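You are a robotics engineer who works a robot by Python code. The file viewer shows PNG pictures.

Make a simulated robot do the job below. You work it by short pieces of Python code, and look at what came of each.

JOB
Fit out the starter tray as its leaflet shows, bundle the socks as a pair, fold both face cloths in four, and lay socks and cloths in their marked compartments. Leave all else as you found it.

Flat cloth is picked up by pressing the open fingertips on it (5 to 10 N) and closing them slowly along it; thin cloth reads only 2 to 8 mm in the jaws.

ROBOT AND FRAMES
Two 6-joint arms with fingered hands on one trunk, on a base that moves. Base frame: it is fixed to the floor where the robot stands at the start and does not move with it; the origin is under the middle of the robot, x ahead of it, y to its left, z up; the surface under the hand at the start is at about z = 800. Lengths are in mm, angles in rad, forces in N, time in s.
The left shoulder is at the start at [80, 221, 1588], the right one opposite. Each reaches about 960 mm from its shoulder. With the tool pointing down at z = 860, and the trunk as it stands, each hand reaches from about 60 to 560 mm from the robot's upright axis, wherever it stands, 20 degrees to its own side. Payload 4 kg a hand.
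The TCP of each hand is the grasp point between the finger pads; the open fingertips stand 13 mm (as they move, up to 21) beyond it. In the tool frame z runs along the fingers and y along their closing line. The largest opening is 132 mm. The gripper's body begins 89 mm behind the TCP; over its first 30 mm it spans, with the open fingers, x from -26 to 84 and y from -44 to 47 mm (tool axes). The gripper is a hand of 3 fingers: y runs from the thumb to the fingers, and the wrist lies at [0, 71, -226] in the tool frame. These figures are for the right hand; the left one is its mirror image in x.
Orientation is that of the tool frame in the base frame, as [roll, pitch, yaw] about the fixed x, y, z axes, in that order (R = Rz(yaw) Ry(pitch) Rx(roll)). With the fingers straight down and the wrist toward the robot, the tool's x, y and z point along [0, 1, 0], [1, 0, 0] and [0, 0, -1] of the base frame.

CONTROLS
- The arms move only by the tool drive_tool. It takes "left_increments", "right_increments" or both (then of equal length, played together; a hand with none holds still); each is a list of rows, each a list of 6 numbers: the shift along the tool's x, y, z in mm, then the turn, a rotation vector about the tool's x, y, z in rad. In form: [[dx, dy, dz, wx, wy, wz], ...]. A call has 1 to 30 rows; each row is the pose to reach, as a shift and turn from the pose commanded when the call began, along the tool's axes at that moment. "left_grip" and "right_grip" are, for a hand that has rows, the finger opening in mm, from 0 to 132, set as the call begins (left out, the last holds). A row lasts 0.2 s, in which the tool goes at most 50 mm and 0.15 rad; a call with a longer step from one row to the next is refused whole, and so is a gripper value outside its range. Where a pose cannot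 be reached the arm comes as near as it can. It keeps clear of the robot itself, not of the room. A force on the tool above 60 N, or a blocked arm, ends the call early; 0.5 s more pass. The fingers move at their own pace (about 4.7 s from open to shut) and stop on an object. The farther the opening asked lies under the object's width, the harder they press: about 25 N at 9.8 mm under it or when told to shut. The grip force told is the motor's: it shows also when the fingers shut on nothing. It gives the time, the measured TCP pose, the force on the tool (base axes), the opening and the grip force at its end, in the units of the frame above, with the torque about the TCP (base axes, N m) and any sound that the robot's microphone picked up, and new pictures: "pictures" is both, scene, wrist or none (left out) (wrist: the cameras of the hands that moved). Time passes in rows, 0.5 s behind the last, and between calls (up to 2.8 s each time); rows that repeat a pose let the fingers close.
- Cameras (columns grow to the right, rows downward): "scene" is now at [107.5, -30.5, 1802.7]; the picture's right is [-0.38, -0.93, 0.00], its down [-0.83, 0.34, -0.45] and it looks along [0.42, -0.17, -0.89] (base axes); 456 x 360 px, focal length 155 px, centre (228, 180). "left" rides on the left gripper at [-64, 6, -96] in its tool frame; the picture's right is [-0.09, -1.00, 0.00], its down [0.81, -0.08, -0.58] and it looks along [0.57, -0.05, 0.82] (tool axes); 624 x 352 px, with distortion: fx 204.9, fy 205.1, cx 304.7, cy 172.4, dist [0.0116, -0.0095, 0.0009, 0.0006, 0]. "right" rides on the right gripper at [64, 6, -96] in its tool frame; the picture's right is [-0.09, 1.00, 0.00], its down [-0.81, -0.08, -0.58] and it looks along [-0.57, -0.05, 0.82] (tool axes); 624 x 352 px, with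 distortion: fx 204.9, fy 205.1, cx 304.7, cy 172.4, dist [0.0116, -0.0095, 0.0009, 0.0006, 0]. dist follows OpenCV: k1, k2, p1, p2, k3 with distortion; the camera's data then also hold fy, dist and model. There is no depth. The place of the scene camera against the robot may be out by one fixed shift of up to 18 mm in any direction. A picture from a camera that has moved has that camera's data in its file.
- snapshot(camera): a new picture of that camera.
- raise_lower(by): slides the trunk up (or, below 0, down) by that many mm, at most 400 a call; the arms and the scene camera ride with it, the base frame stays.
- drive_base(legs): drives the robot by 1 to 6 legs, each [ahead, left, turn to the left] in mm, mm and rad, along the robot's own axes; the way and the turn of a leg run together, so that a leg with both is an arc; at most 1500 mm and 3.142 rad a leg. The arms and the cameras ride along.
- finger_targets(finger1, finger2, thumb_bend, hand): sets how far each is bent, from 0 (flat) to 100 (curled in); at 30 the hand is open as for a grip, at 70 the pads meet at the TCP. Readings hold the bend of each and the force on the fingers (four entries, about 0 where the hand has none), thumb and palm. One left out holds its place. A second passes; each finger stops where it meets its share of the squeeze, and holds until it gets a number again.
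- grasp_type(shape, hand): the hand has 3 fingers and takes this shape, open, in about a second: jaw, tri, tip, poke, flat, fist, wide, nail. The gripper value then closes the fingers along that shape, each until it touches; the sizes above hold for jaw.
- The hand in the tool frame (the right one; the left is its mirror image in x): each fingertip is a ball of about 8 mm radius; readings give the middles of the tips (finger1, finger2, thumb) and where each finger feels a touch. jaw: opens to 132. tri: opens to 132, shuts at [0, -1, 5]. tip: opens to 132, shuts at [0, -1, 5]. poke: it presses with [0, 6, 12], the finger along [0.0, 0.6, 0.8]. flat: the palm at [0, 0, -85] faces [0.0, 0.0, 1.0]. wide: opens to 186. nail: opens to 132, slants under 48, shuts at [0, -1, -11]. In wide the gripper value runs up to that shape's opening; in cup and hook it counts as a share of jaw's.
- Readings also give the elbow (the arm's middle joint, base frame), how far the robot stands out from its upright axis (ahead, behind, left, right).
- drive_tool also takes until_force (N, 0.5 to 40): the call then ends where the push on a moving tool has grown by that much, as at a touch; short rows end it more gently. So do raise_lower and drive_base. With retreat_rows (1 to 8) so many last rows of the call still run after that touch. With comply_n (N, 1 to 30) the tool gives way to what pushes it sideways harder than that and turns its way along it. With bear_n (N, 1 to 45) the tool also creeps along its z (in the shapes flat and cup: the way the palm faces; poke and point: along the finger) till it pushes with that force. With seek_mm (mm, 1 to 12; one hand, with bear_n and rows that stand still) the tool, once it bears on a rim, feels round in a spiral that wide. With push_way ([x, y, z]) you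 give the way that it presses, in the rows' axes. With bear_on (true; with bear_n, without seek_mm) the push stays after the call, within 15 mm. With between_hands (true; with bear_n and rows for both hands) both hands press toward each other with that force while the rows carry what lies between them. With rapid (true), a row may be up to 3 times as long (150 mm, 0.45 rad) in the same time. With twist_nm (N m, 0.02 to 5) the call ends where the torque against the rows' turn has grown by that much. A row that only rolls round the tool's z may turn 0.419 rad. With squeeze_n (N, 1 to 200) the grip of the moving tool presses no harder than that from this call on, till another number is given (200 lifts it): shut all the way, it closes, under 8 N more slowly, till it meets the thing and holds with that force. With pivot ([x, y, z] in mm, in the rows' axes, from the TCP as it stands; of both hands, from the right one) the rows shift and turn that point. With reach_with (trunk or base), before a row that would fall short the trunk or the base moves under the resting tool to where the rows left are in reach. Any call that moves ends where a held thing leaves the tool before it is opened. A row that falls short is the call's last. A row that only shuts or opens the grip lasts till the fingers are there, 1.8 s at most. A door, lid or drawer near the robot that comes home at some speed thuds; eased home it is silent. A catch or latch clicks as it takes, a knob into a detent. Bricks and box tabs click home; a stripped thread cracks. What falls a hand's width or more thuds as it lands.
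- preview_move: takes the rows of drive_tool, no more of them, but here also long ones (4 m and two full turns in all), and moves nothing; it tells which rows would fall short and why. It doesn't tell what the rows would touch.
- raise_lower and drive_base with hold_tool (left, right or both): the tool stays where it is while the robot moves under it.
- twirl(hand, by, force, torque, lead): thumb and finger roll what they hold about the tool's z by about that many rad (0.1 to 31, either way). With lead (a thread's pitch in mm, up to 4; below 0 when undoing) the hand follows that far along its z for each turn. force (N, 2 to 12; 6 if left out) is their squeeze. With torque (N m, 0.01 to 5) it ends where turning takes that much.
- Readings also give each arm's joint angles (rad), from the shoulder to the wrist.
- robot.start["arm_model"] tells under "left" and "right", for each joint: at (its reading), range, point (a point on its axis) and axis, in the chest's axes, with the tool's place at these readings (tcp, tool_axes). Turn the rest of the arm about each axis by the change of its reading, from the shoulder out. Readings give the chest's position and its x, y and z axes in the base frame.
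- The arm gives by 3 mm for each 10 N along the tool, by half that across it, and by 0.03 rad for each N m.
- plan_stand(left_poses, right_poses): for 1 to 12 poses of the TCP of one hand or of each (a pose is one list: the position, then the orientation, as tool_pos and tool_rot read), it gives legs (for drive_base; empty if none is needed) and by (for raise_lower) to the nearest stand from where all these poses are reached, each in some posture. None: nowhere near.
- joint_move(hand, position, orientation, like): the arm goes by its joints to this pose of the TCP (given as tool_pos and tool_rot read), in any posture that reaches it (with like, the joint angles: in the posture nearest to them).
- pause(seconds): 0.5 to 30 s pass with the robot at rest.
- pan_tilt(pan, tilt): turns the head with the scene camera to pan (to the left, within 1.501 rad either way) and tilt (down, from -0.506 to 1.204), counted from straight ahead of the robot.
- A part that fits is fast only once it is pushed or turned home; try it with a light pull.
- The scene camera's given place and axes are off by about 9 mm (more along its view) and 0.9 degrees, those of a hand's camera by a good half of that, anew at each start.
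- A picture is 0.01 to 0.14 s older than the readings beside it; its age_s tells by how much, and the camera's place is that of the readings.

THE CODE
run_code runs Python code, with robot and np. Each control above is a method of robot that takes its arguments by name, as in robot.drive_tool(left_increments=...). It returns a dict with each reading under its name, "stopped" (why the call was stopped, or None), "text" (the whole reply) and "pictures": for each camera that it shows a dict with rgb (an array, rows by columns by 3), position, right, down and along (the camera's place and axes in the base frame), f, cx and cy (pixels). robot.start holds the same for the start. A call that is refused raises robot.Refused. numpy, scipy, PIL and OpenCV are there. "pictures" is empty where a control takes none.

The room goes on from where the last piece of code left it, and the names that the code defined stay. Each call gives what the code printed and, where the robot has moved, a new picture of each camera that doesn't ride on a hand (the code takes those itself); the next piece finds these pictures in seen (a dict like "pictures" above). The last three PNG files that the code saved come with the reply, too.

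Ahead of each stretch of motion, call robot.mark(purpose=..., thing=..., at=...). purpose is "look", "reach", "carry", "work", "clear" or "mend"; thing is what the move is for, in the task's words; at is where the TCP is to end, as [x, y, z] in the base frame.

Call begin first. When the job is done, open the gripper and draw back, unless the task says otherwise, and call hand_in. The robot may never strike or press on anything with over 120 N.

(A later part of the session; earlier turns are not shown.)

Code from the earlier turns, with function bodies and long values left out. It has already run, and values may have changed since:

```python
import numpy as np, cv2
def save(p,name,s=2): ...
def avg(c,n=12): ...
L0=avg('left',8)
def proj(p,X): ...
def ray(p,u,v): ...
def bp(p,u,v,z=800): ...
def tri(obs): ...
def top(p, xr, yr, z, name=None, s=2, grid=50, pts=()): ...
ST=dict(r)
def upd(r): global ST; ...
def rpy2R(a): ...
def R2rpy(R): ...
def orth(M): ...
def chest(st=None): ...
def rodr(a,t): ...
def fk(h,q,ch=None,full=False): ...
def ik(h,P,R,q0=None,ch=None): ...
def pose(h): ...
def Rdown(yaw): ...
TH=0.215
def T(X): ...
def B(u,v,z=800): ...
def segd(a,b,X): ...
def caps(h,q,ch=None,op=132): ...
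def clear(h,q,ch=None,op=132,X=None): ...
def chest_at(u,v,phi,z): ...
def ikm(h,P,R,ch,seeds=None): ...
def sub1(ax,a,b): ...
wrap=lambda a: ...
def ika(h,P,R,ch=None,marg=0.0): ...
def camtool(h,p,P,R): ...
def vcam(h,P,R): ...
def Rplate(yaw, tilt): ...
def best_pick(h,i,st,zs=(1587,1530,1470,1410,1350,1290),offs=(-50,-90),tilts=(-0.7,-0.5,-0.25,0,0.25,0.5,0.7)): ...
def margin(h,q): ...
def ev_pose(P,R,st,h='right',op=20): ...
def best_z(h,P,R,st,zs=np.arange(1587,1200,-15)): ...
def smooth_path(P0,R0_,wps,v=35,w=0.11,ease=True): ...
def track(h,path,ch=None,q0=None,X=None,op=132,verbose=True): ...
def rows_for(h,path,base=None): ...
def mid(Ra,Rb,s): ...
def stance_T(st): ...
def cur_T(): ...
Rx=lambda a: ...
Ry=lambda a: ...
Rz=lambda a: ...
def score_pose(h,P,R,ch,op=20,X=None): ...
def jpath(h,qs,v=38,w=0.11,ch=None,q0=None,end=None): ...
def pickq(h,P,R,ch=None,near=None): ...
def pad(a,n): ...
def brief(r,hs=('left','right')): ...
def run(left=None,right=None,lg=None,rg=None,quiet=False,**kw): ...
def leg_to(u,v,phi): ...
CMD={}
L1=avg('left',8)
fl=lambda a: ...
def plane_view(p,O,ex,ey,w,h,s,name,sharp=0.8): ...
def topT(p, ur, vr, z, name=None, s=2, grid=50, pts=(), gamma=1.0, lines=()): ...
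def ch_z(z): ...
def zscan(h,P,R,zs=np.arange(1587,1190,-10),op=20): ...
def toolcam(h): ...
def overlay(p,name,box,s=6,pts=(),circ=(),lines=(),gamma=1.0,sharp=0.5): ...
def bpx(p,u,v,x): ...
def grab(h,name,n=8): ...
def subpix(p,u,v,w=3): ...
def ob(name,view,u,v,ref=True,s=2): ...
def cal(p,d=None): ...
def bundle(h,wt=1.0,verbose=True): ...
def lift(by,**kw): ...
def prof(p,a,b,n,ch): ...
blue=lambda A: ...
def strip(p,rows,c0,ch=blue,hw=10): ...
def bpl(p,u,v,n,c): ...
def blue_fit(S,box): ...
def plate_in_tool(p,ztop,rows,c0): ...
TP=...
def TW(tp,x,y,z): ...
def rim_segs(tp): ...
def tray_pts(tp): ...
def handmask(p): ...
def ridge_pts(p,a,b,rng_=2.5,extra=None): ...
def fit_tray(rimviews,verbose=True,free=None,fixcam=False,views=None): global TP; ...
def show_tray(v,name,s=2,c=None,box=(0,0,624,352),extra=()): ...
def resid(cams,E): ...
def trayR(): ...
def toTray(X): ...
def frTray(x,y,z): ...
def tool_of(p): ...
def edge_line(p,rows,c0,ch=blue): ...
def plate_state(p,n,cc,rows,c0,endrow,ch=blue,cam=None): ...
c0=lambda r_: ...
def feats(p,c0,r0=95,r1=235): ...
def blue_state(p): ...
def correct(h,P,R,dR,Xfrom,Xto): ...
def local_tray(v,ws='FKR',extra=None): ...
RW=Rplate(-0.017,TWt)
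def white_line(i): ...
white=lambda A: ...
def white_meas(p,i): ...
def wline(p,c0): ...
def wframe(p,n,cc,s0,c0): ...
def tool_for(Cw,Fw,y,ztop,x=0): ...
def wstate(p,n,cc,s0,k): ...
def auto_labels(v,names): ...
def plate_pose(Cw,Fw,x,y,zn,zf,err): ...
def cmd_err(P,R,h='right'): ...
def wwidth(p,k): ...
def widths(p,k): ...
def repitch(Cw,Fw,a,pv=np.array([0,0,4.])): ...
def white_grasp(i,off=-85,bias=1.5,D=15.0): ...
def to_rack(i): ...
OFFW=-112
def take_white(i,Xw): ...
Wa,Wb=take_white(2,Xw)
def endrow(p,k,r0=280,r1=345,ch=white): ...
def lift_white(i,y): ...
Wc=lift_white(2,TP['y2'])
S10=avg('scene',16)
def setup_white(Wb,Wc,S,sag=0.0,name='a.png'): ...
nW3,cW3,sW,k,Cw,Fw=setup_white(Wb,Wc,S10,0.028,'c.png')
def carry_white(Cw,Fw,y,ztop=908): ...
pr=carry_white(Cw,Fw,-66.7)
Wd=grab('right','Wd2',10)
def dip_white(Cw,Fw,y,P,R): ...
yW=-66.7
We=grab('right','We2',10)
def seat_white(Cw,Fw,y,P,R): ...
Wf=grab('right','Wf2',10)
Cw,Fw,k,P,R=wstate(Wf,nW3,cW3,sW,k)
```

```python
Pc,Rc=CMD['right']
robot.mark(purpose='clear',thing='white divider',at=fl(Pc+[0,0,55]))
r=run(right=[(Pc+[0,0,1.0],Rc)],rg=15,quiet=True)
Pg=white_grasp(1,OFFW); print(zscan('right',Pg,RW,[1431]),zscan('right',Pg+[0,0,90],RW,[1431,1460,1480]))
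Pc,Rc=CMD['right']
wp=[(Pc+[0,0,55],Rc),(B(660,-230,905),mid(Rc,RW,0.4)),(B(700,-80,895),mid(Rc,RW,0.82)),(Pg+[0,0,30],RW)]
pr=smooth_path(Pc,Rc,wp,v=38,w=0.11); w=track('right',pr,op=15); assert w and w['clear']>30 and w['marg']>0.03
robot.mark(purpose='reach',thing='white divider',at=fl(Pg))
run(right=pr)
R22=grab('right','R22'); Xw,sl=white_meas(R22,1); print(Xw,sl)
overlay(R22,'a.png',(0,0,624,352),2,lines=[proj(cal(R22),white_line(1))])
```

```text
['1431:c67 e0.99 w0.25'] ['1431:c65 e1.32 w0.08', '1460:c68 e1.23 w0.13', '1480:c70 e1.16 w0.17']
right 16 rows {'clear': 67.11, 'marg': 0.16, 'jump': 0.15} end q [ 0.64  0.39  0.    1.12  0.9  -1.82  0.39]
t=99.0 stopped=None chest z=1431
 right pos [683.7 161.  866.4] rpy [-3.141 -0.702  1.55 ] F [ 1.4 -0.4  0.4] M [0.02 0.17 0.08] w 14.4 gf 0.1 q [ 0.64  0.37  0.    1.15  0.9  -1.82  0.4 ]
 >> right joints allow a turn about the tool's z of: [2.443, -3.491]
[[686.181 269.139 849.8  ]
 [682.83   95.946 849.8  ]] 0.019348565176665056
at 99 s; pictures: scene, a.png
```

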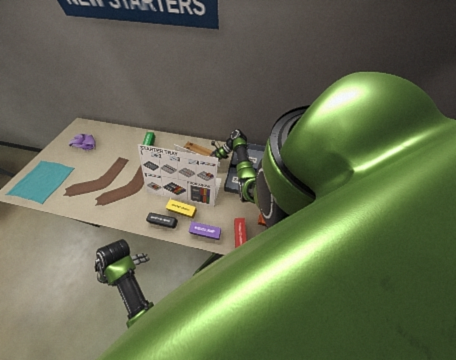

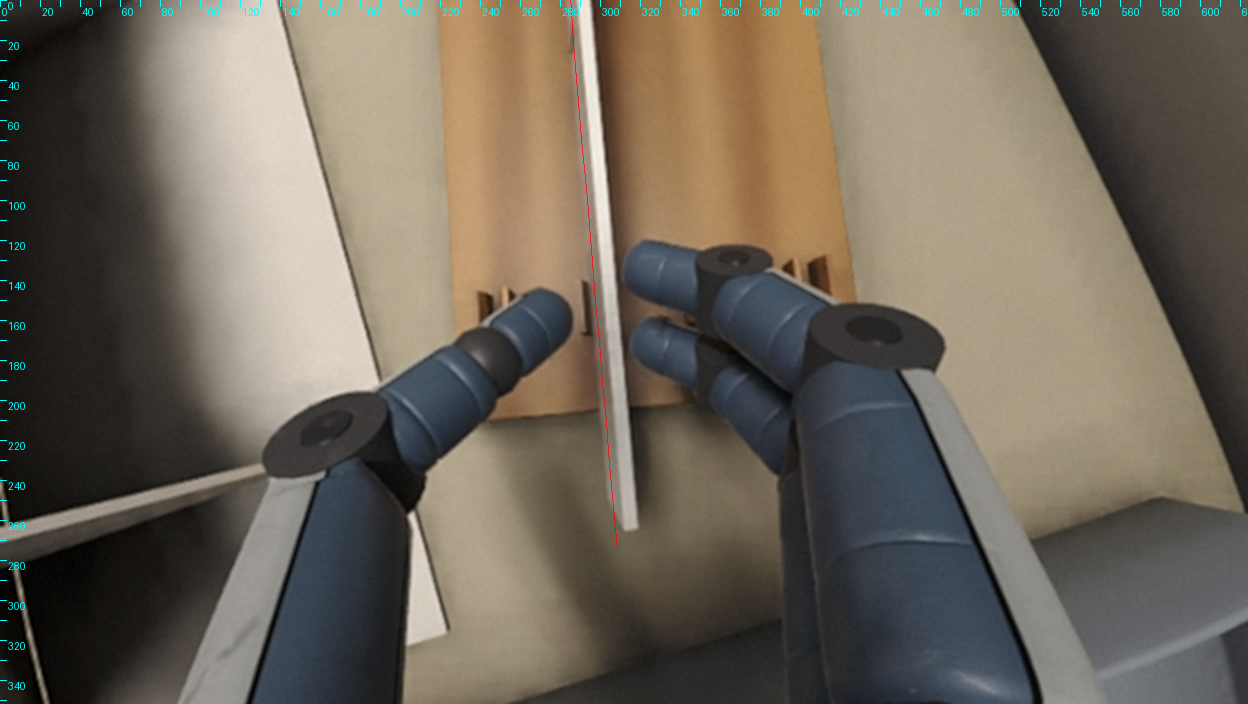

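```python
overlay(R22,'a.png',(270,0,340,130),8); overlay(R22,'b.png',(280,180,340,280),9)
c=cal(R22); print(bp(c,293,5,849.8),bp(c,315.3,264.7,849.8),bp(c,305,250,812.5))
print('Wc', bp(cal(Wc),273.5,244,849.8),bp(cal(Wc),257.5,3,849.8),'Wb',bp(cal(Wb),217,309,849.8),'Wa',bp(cal(Wa),213.5,309.5,849.8))
```

```text
[688.548 268.737 849.8  ] [685.286 101.585 849.8  ] [676.637 100.256 812.5  ]
Wc [685.34  102.037 849.8  ] [689.712 337.007 849.8  ] Wb [679.263  97.251 849.8  ] Wa [678.875  97.454 849.8  ]
at 99 s; pictures: a.png, b.png
```

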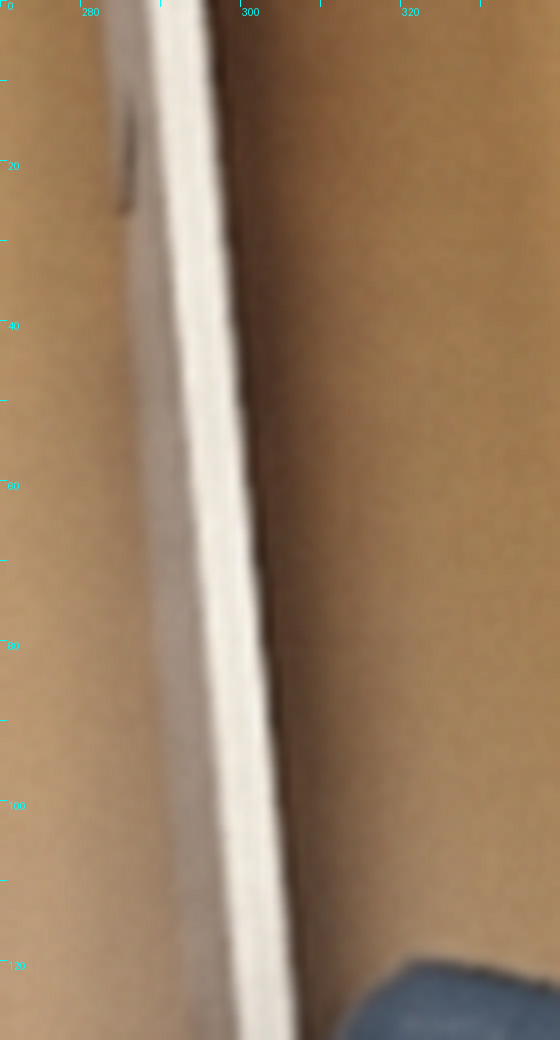

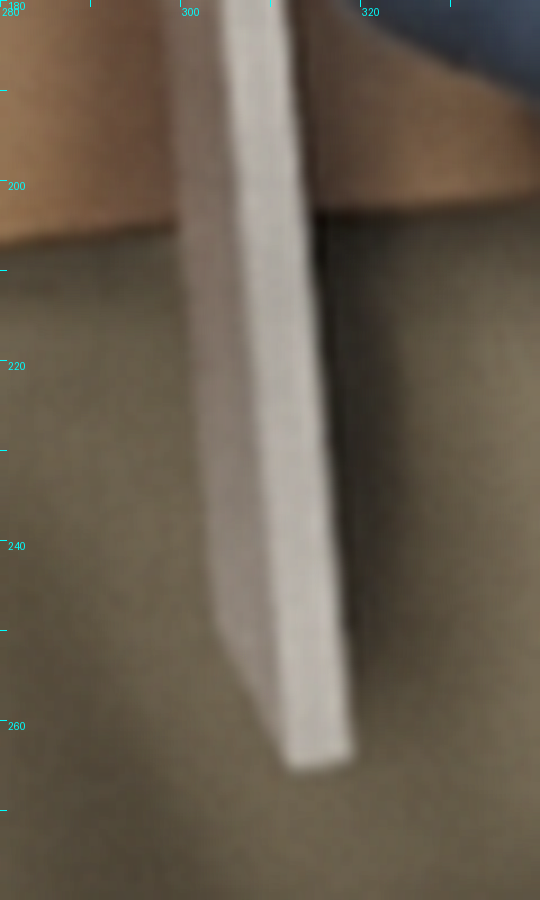

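```python
P,R=pose('right'); Pc,Rc=CMD['right']; e=Pc-P
Pg=white_grasp(1,-110); Pg[0]=684.6; Pg[:2]+=e[:2]
robot.mark(purpose='reach',thing='white divider',at=fl(Pg))
pr=smooth_path(Pc,Rc,[(Pg+[0,0,19],Rc)],v=14,ease=False)+[(Pg+[0,0,z],Rc) for z in(14,9,4,0)]
r=run(right=pr,until_force=4); print(ST['right_finger forces'])
assert r['stopped'] is None and max(ST['right_finger forces'])<1.5
Wa=grab('right','Wa1')
r=run(right=[(Pg+[-1.8,0,0],Rc)]*3,rg=0,squeeze_n=25); print(ST['right_finger forces'],ST['right_fingertips'])
Wb=grab('right','Wb1'); assert min(ST['right_finger forces'][:2])>6
Wc=lift_white(1,TP['y1']); S11=avg('scene',16)
overlay(Wb,'b.png',(200,0,420,352),3); save(Wc,'c.png',2)
nW3,cW3,sW,k,Cw,Fw=setup_white(Wb,Wc,S11,0.028,'a.png')
```

```text
t=100.9 stopped=None chest z=1431
 right pos [685.1 162.9 835.9] rpy [ 3.141 -0.7    1.548] F [2.6 0.2 0.7] M [-0.05  0.3   0.21] w 14.4 gf 0.1 q [ 0.64  0.4   0.    1.02  0.89 -1.75  0.31]
 >> right joints allow a turn about the tool's z of: [2.443, -3.491]
[0.1, 0.0, 0.0, 0.0, 0.0, 0.0]
t=102.9 stopped=None chest z=1431
 right pos [683.3 163.6 837.1] rpy [ 3.141 -0.7    1.548] F [ 2.  -0.5  0.5] M [0.06 0.22 0.11] w 0.4 gf 17.2 q [ 0.64  0.39  0.    1.03  0.89 -1.76  0.32]
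 >> right joints allow a turn about the tool's z of: [2.443, -3.491]
[8.2, 8.1, 0.0, 0.0, 16.2, 0.0] [[12.0, 8.2, 5.4], [-11.4, 7.6, 5.2], [-0.4, -7.3, 5.3]]
t=105.0 stopped=None chest z=1431
 right pos [683. 163. 927.] rpy [ 3.141 -0.7    1.548] F [ 2.   0.  -0.2] M [-0.01  0.25  0.13] w 1.2 gf 18.0 q [ 0.64  0.36  0.    1.35  0.95 -1.93  0.56]
 >> right joints allow a turn about the tool's z of: [2.443, -0.349]
[9.8, 10.1, 0.1, 0.0, 19.9, 0.1] [[12.0, 8.2, 5.4], [-11.9, 8.3, 4.6], [-0.1, -6.9, 3.5]]
endrow 300.0 s 67.26330283174786 ends [[685.8  99.5 941.6]
 [683.9 459.3 931.1]] wid [0.37  9.162] [0.707 9.1  ]
at 105 s; pictures: scene, b.png, c.png, a.png
```

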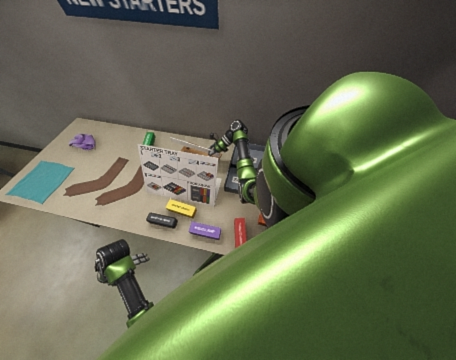

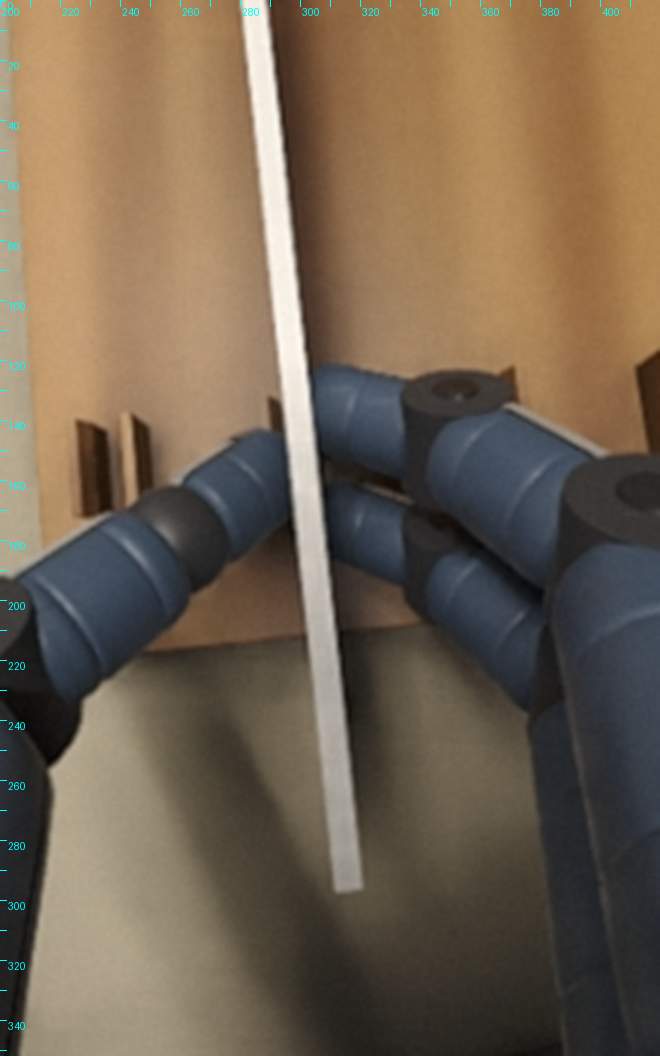

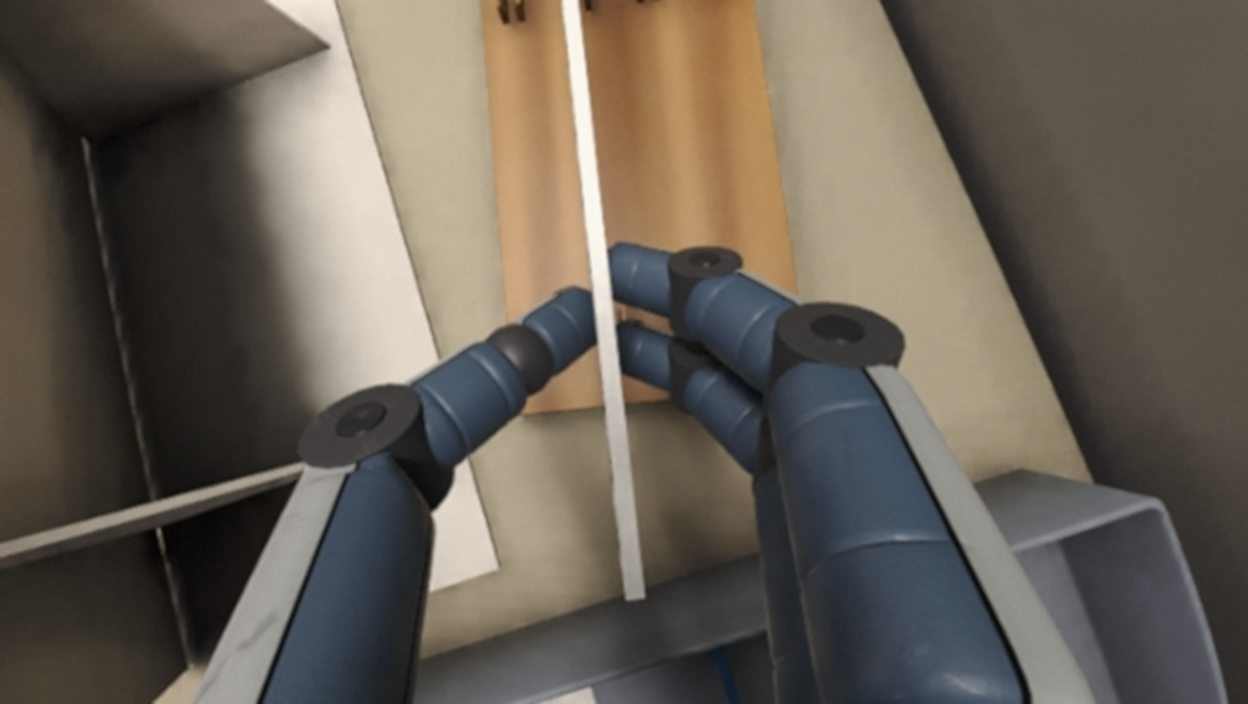

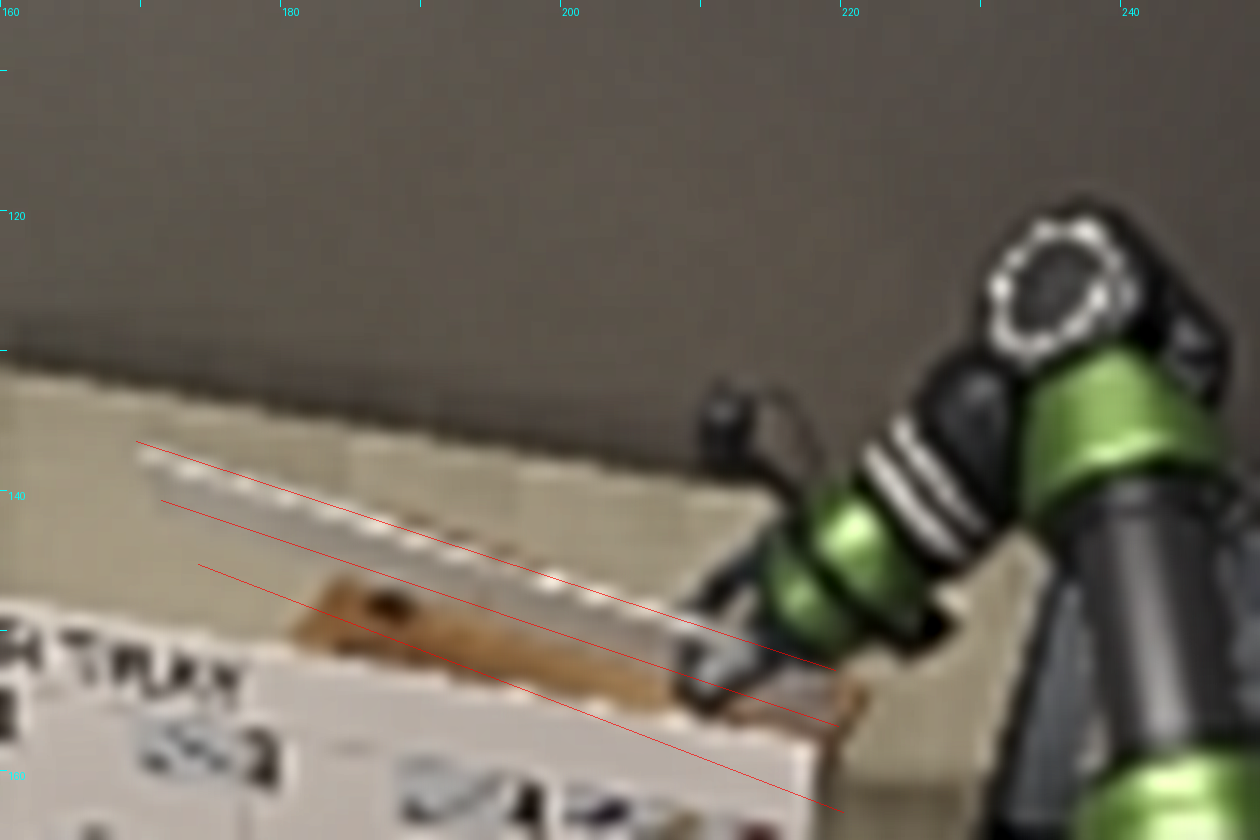

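```python
nW3,cW3,sW,k,Cw,Fw=setup_white(Wb,Wc,S11,0.062,'c.png'); er0=300.0
yW=-2.9
pr=carry_white(Cw,Fw,yW,912); r=run(right=pr,rg=0,squeeze_n=25); print(ST['right_finger forces'],ST['right_fingertips'])
Wd=grab('right','Wd1',10); Cw,Fw,k,P,R=wstate(Wd,nW3,cW3,sW,k); print(endrow(Wd,k),widths(Wd,k)[:6])
show_tray('Wd1','a.png',2); overlay(Wd,'b.png',(270,230,370,325),9,pts=proj(cal(Wd),np.array(list(tray_pts(TP).values()))),lines=[proj(cal(Wd),np.linspace(*rim_segs(TP)['F'],40))],gamma=0.7)
S12=avg('scene',16); ends=np.array([P+R@(Cw+j*180*Fw[:,0]) for j in(-1,1)])
```

```text
endrow 300.0 s 66.25201056573022 ends [[685.9 100.6 943.9]
 [683.3 459.9 921.1]] wid [0.37  9.162] [0.707 9.1  ]
right 16 rows {'clear': 65.78, 'marg': 0.05, 'jump': 0.13} end q [ 1.25 -0.53  0.    2.15  0.87 -1.23  0.86]
far u [769. 778. 787. 795. 806. 819. 830. 840. 849. 858. 868. 875. 880. 883. 884. 883.] 
near u [682. 666. 651. 636. 621. 605. 588. 573. 560. 550. 542. 536. 531. 527. 524. 523.] 
near v [ -68. -104. -137. -166. -191. -212. -231. -248. -262. -274. -284. -293. -300. -305. -309. -310.] minz 912.0000000000001 912.0
every row is in reach
right fingertips at the last pose, as now bent (base frame): [[652.0, -181.0, 902.0], [634.0, -185.0, 886.0], [639.0, -169.0, 894.0]]
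t=109.4 stopped=None chest z=1431
 right pos [ 638.2 -175.5  897.3] rpy [ 3.062 -0.766  0.244] F [2.1 0.9 0.4] M [-0.12  0.4  -0.01] w 0.8 gf 17.9 q [ 1.26 -0.54  0.    2.14  0.88 -1.23  0.85]
 >> right joints allow a turn about the tool's z of: [0.873, -1.396]
[8.4, 8.5, 0.0, 0.0, 16.9, 0.1] [[12.0, 8.2, 5.4], [-11.9, 8.3, 4.6], [-0.1, -6.9, 3.5]]
k [  0.111 284.39 ] near [-180.2   -1.7  910. ] far [179.8  -0.9 911. ] up [-0.003 -0.004  1.   ]
[(281.0, -1.0), (285.1, -1.5), (290.8, -3.0), (293.1, -2.5), (294.6, -1.9), (296.7, -1.4), (299.0, 8.0)] [(3, 8.6, 0.0), (30, 9.8, 0.2), (60, 10.0, -0.1), (100, 9.3, -0.1), (195, 9.9, -0.0), (230, 10.5, -0.2)]
at 109 s; pictures: scene, c.png, a.png, b.png
```

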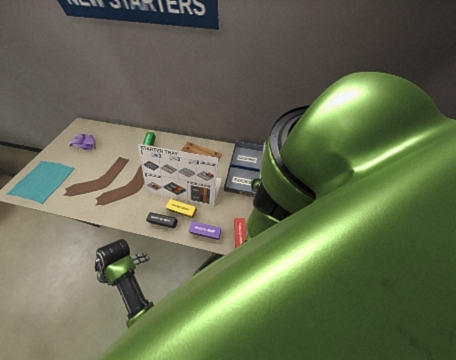

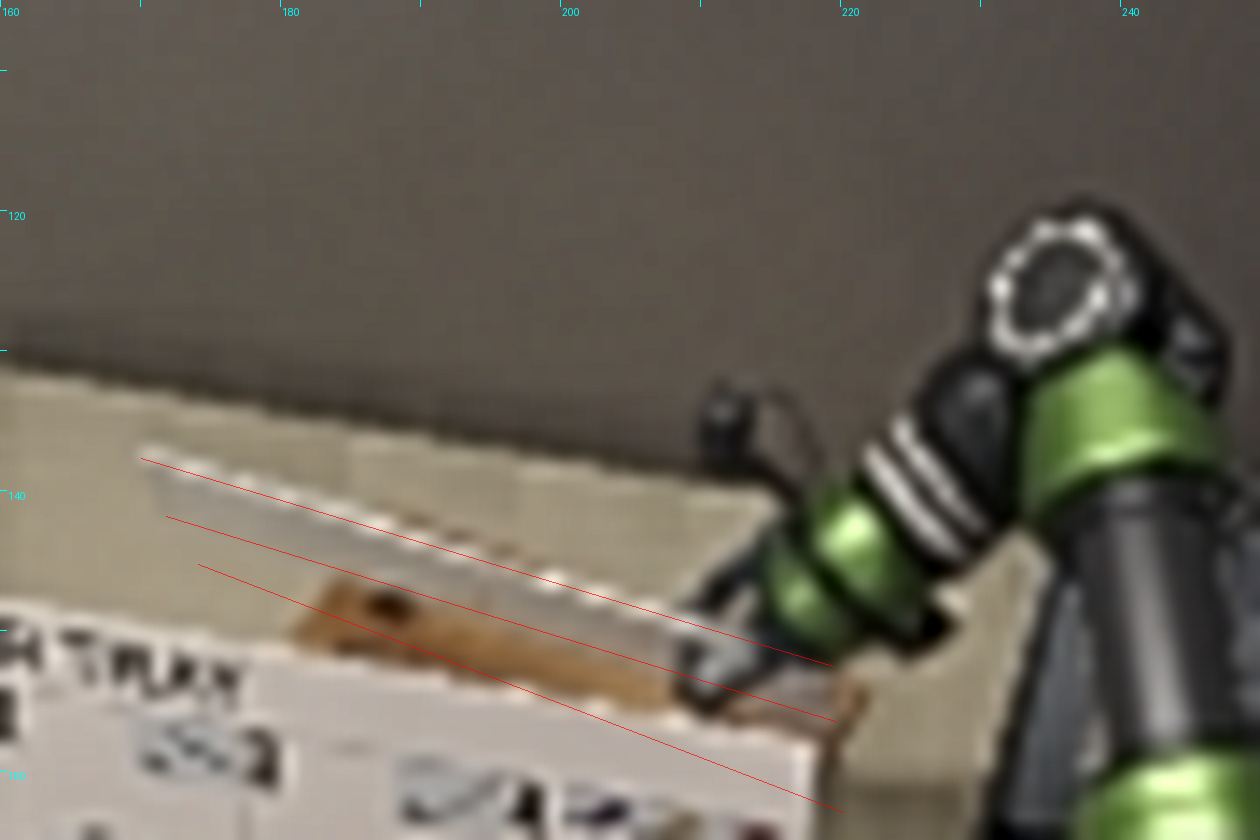

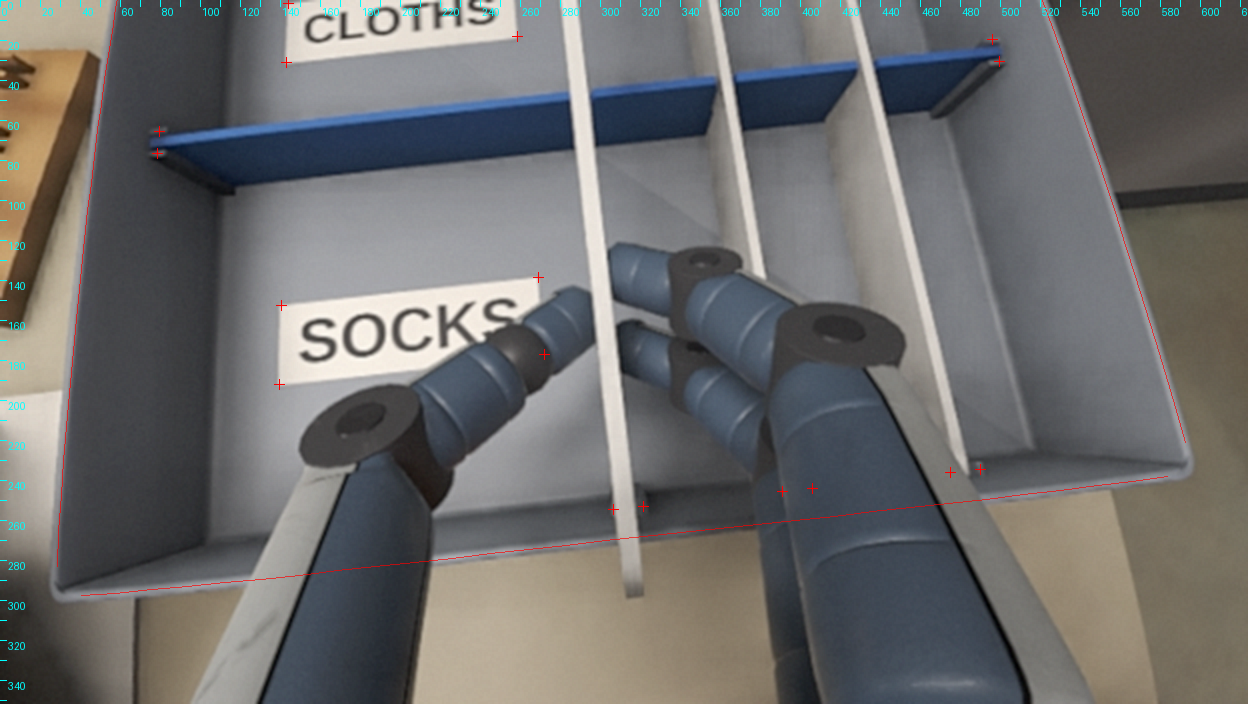

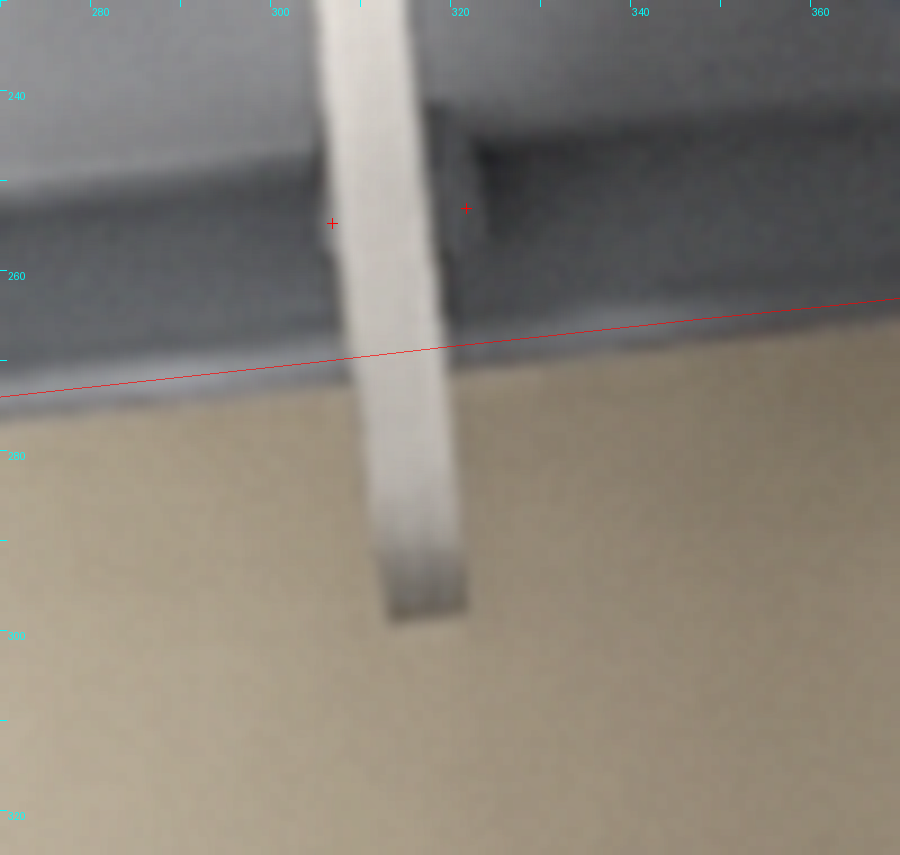

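```python
sW-=0.3; Cw,Fw,k,P,R=wstate(Wd,nW3,cW3,sW,k)
r=dip_white(Cw,Fw,yW,P,R); print(ST['right_finger forces'])
We=grab('right','We1',10); Cw,Fw,k,P,R=wstate(We,nW3,cW3,sW,k); print(endrow(We,k),widths(We,k)[:6])
overlay(We,'b.png',(270,230,370,325),9,pts=proj(cal(We),np.array(list(tray_pts(TP).values()))),lines=[proj(cal(We),np.linspace(*rim_segs(TP)['F'],40))],gamma=0.7)
```

```text
k [  0.111 284.39 ] near [-179.9   -1.7  910. ] far [180.1  -0.9 911. ] up [-0.003 -0.004  1.   ]
t=111.6 stopped=None chest z=1431
 right pos [ 638.7 -177.3  869.2] rpy [ 3.057 -0.763  0.247] F [1.9 0.5 0.4] M [-0.07  0.38  0.02] w 0.8 gf 17.8 q [ 1.27 -0.52  0.    2.06  0.9  -1.19  0.78]
 >> right joints allow a turn about the tool's z of: [0.873, -1.396]
[8.4, 8.5, 0.1, 0.1, 16.9, 0.1]
k [  0.111 284.327] near [-179.9   -3.6  882.2] far [180.1  -2.6 882.3] up [-0. -0.  1.]
[(286.2, -2.2), (289.4, -3.0), (290.7, -3.1), (293.7, -1.7), (296.7, -1.1), (299.0, 7.1)] [(3, 9.6, -0.2), (30, 10.0, 0.0), (60, 9.1, -0.0), (100, 9.3, -0.1), (195, 10.0, 0.0), (230, 10.3, -0.1)]
at 112 s; pictures: scene, b.png
```

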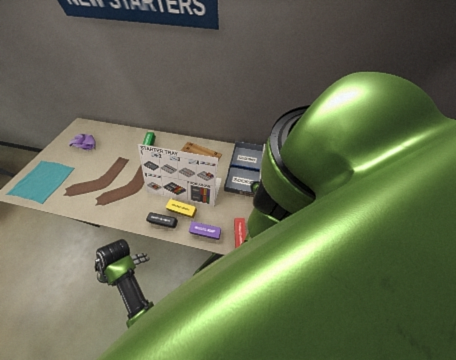

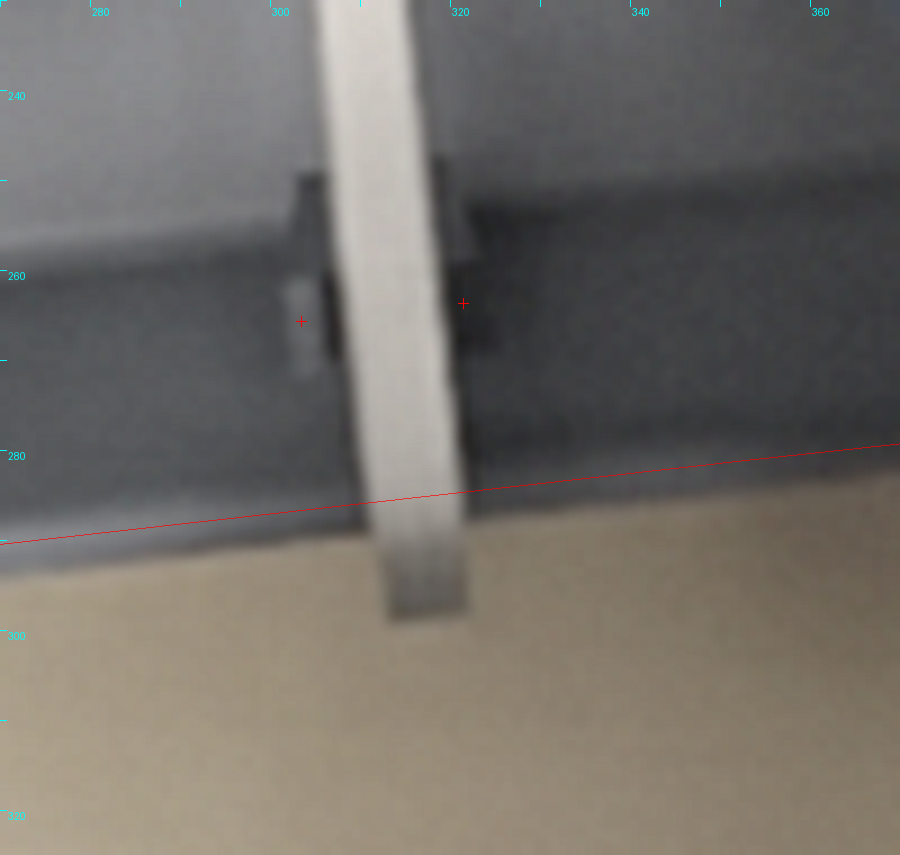

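```python
r=seat_white(Cw,Fw,-2.8,P,R); print(ST['right_finger forces'])
Wf=grab('right','Wf1',10); Cw,Fw,k,P,R=wstate(Wf,nW3,cW3,sW,k); print(endrow(Wf,k)); show_tray('Wf1','a.png',2)
S13=avg('scene',16); topT(S13,(150,950),(-560,650),852,'b.png',1.3,50)
```

```text
t=114.0 stopped=None chest z=1431
 right pos [ 638.  -176.9  828. ] rpy [ 3.055 -0.764  0.249] F [ 1.8 -1.   2.1] M [-0.04  0.35  0.09] w 0.8 gf 17.5 q [ 1.26 -0.51  0.    1.92  0.94 -1.12  0.68]
 >> right joints allow a turn about the tool's z of: [0.873, -1.396]
[7.7, 8.8, 0.0, 0.1, 15.5, 0.1]
k [  0.108 283.85 ] near [-180.2   -2.5  840.8] far [179.8  -2.3 841.6] up [-0.002 -0.003  1.   ]
[(282.4, -0.8), (284.0, -1.3), (286.1, -2.0), (290.7, -2.8), (299.4, -2.5), (301.5, 0.8), (303.9, 0.9), (338.0, 8.9)]
at 114 s; pictures: scene, a.png, b.png
```

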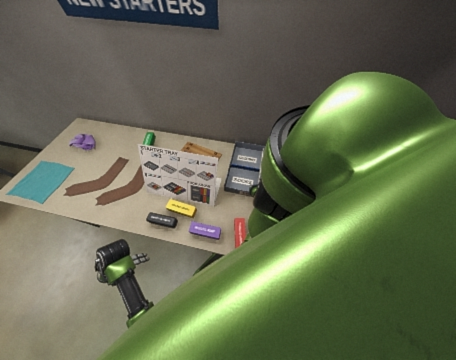

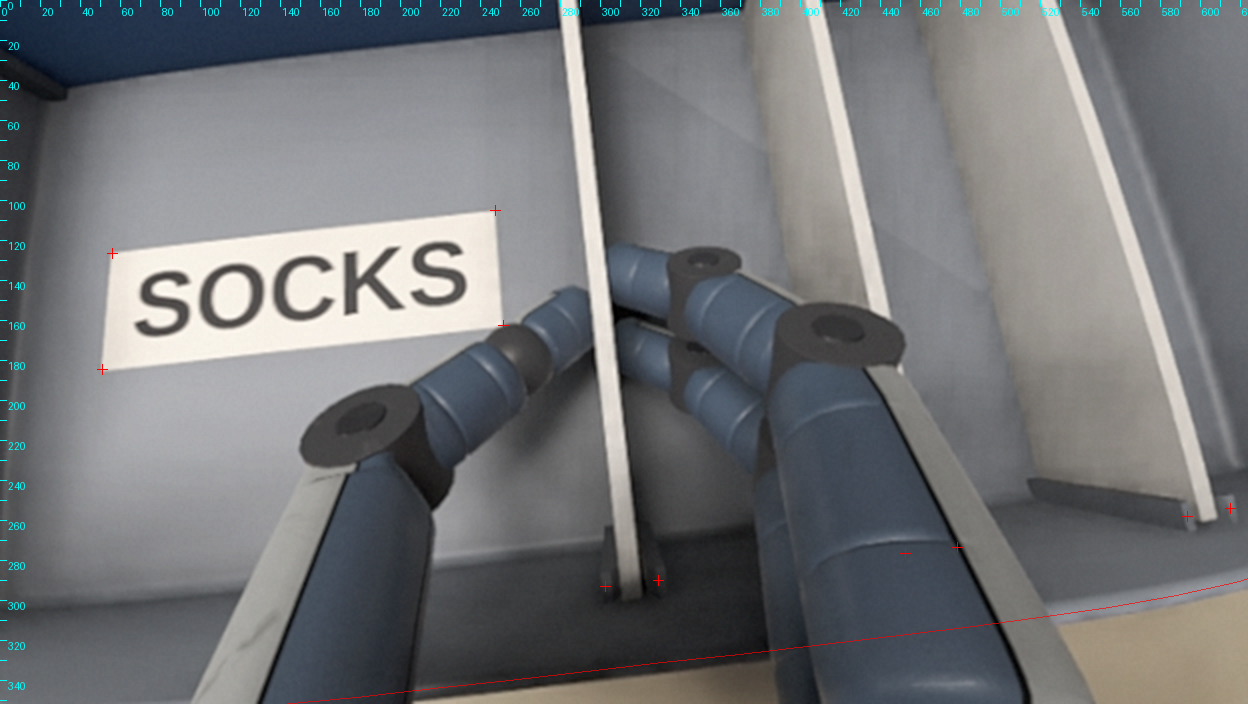

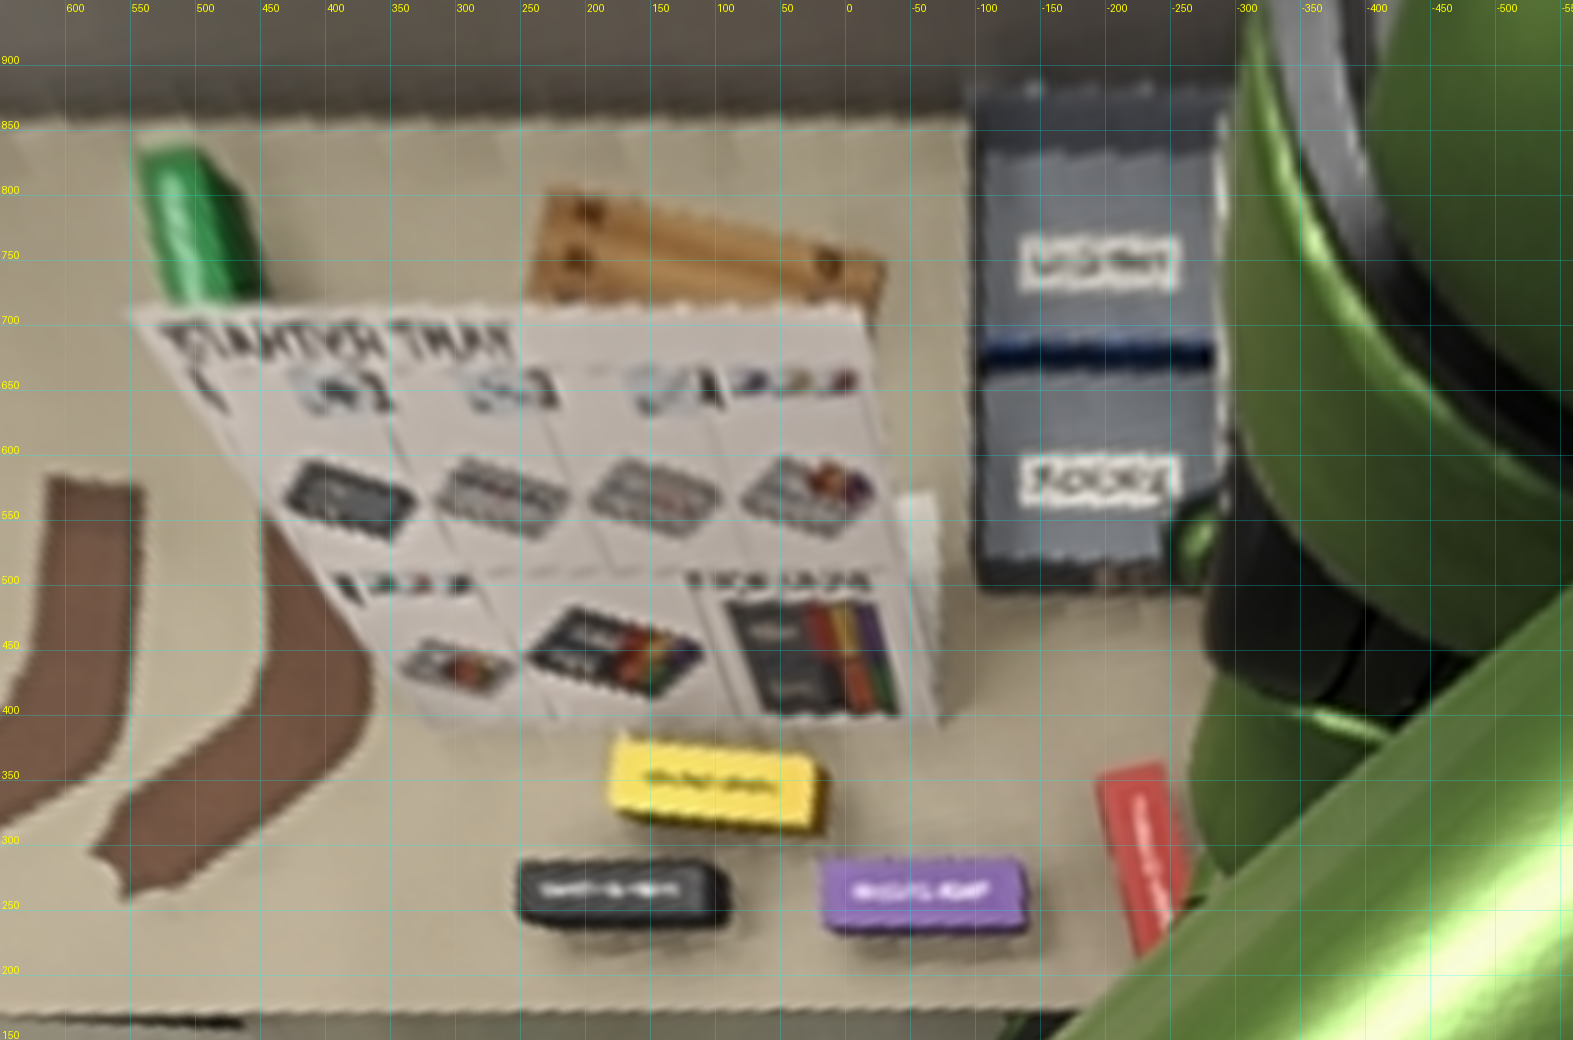

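```python
IT=dict(purple=(264,-67,np.pi/2),yellow=(351,98,np.pi/2-0.06),black=(264,168,np.pi/2),red=(285,-244,0.2),orange=(384,-412,np.pi/2+0.05),green=(757,505,0.2))
CELL=dict(purple=(91.4,-163),yellow=(91.4,-98.9),red=(91.4,-34.8),black=(-91.4,-34.8),orange=(-91.4,-98.9),green=(-91.4,-163))
for n,(u,v,a) in IT.items():
    if n=='green': continue
    for sgn in(-1,1):
        R=Rdown(TH+a+sgn*np.pi/2); o=[]
        for z in(848,930):
            q=pickq('right',B(u,v,z),R); o.append(None if q is None else (q.round(2),round(clear('right',q,None,75).min())))
        print(n,sgn,o)
for n,(x,y) in CELL.items():
    for sgn in(-1,1):
        print(n,sgn,[None if q is None else q.round(2) for q in[pickq('right',frTray(x,y,z),Rdown(TH+sgn*np.pi/2)) for z in(865,930)]])
topT(L0,(180,420),(-150,300),853,'a.png',2.5,50); topT(L1,(180,420),(-150,300),853,'b.png',2.5,50)
```

```text
purple -1 [(array([-0.27, -0.32,  0.  ,  2.03,  0.7 , -1.89,  1.4 ]), 90), None]
purple 1 [(array([-0.82, -0.34,  0.  ,  2.05, -0.7 , -1.82, -1.49]), 98), (array([-0.82, -0.31,  0.  ,  2.26, -0.76, -2.  , -1.67]), 138)]
yellow -1 [(array([-0.2 ,  0.16,  0.  ,  1.53,  0.69, -1.89,  1.39]), 15), None]
yellow 1 [(array([-0.53,  0.1 ,  0.  ,  1.62, -0.7 , -1.67, -1.68]), 23), (array([-0.53,  0.13,  0.  ,  1.82, -0.73, -1.85, -1.83]), 62)]
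black -1 [(array([-0.43,  0.3 ,  0.  ,  1.35,  0.7 , -1.75,  1.49]), 90), (array([-0.43,  0.32,  0.  ,  1.56,  0.74, -1.92,  1.64]), 130)]
black 1 [(array([-0.72,  0.28,  0.  ,  1.37, -0.7 , -1.71, -1.54]), 98), (array([-0.72,  0.3 ,  0.  ,  1.58, -0.73, -1.88, -1.69]), 138)]
red -1 [(array([ 0.95, -0.93,  0.  ,  2.31,  0.68, -1.54,  1.31]), 170), (array([ 0.95, -0.99,  0.  ,  2.56,  0.69, -1.69,  1.44]), 201)]
red 1 [None, None]
orange -1 [None, None]
orange 1 [None, None]
purple -1 [array([ 1.36,  0.63,  0.  ,  0.87,  0.65, -1.76,  1.22]), array([ 1.36,  0.61,  0.  ,  1.09,  0.68, -1.92,  1.35])]
purple 1 [array([ 1.12,  0.49,  0.  ,  1.11, -0.69, -1.5 , -1.71]), array([ 1.12,  0.49,  0.  ,  1.29, -0.69, -1.64, -1.83])]
yellow -1 [array([ 1.26,  0.55,  0.  ,  1.01,  0.67, -1.75,  1.34]), array([ 1.25,  0.54,  0.  ,  1.21,  0.71, -1.9 ,  1.47])]
yellow 1 [array([ 1.  ,  0.47,  0.  ,  1.14, -0.7 , -1.58, -1.63]), array([ 1.  ,  0.47,  0.  ,  1.32, -0.71, -1.72, -1.75])]
red -1 [array([ 1.14,  0.5 ,  0.  ,  1.1 ,  0.69, -1.7 ,  1.45]), array([ 1.14,  0.5 ,  0.  ,  1.29,  0.72, -1.85,  1.58])]
red 1 [array([ 0.89,  0.47,  0.  ,  1.13, -0.7 , -1.65, -1.53]), array([ 0.89,  0.48,  0.  ,  1.32, -0.72, -1.79, -1.66])]
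black -1 [array([ 1.23, -0.01,  0.  ,  1.79,  0.71, -1.9 ,  1.51]), None]
black 1 [array([ 0.85, -0.04,  0.  ,  1.82, -0.72, -1.81, -1.62]), array([ 0.85, -0.  ,  0.  ,  1.98, -0.76, -1.95, -1.75])]
orange -1 [array([ 1.39,  0.05,  0.  ,  1.73,  0.7 , -2.  ,  1.38]), None]
orange 1 [array([ 1.02, -0.04,  0.  ,  1.83, -0.71, -1.7 , -1.75]), array([ 1.02, -0.01,  0.  ,  1.98, -0.73, -1.84, -1.88])]
green -1 [None, None]
green 1 [array([ 1.2 , -0.02,  0.  ,  1.8 , -0.68, -1.59, -1.88]), array([ 1.2 ,  0.02,  0.  ,  1.96, -0.69, -1.74, -2.  ])]
at 114 s; pictures: a.png, b.png
```

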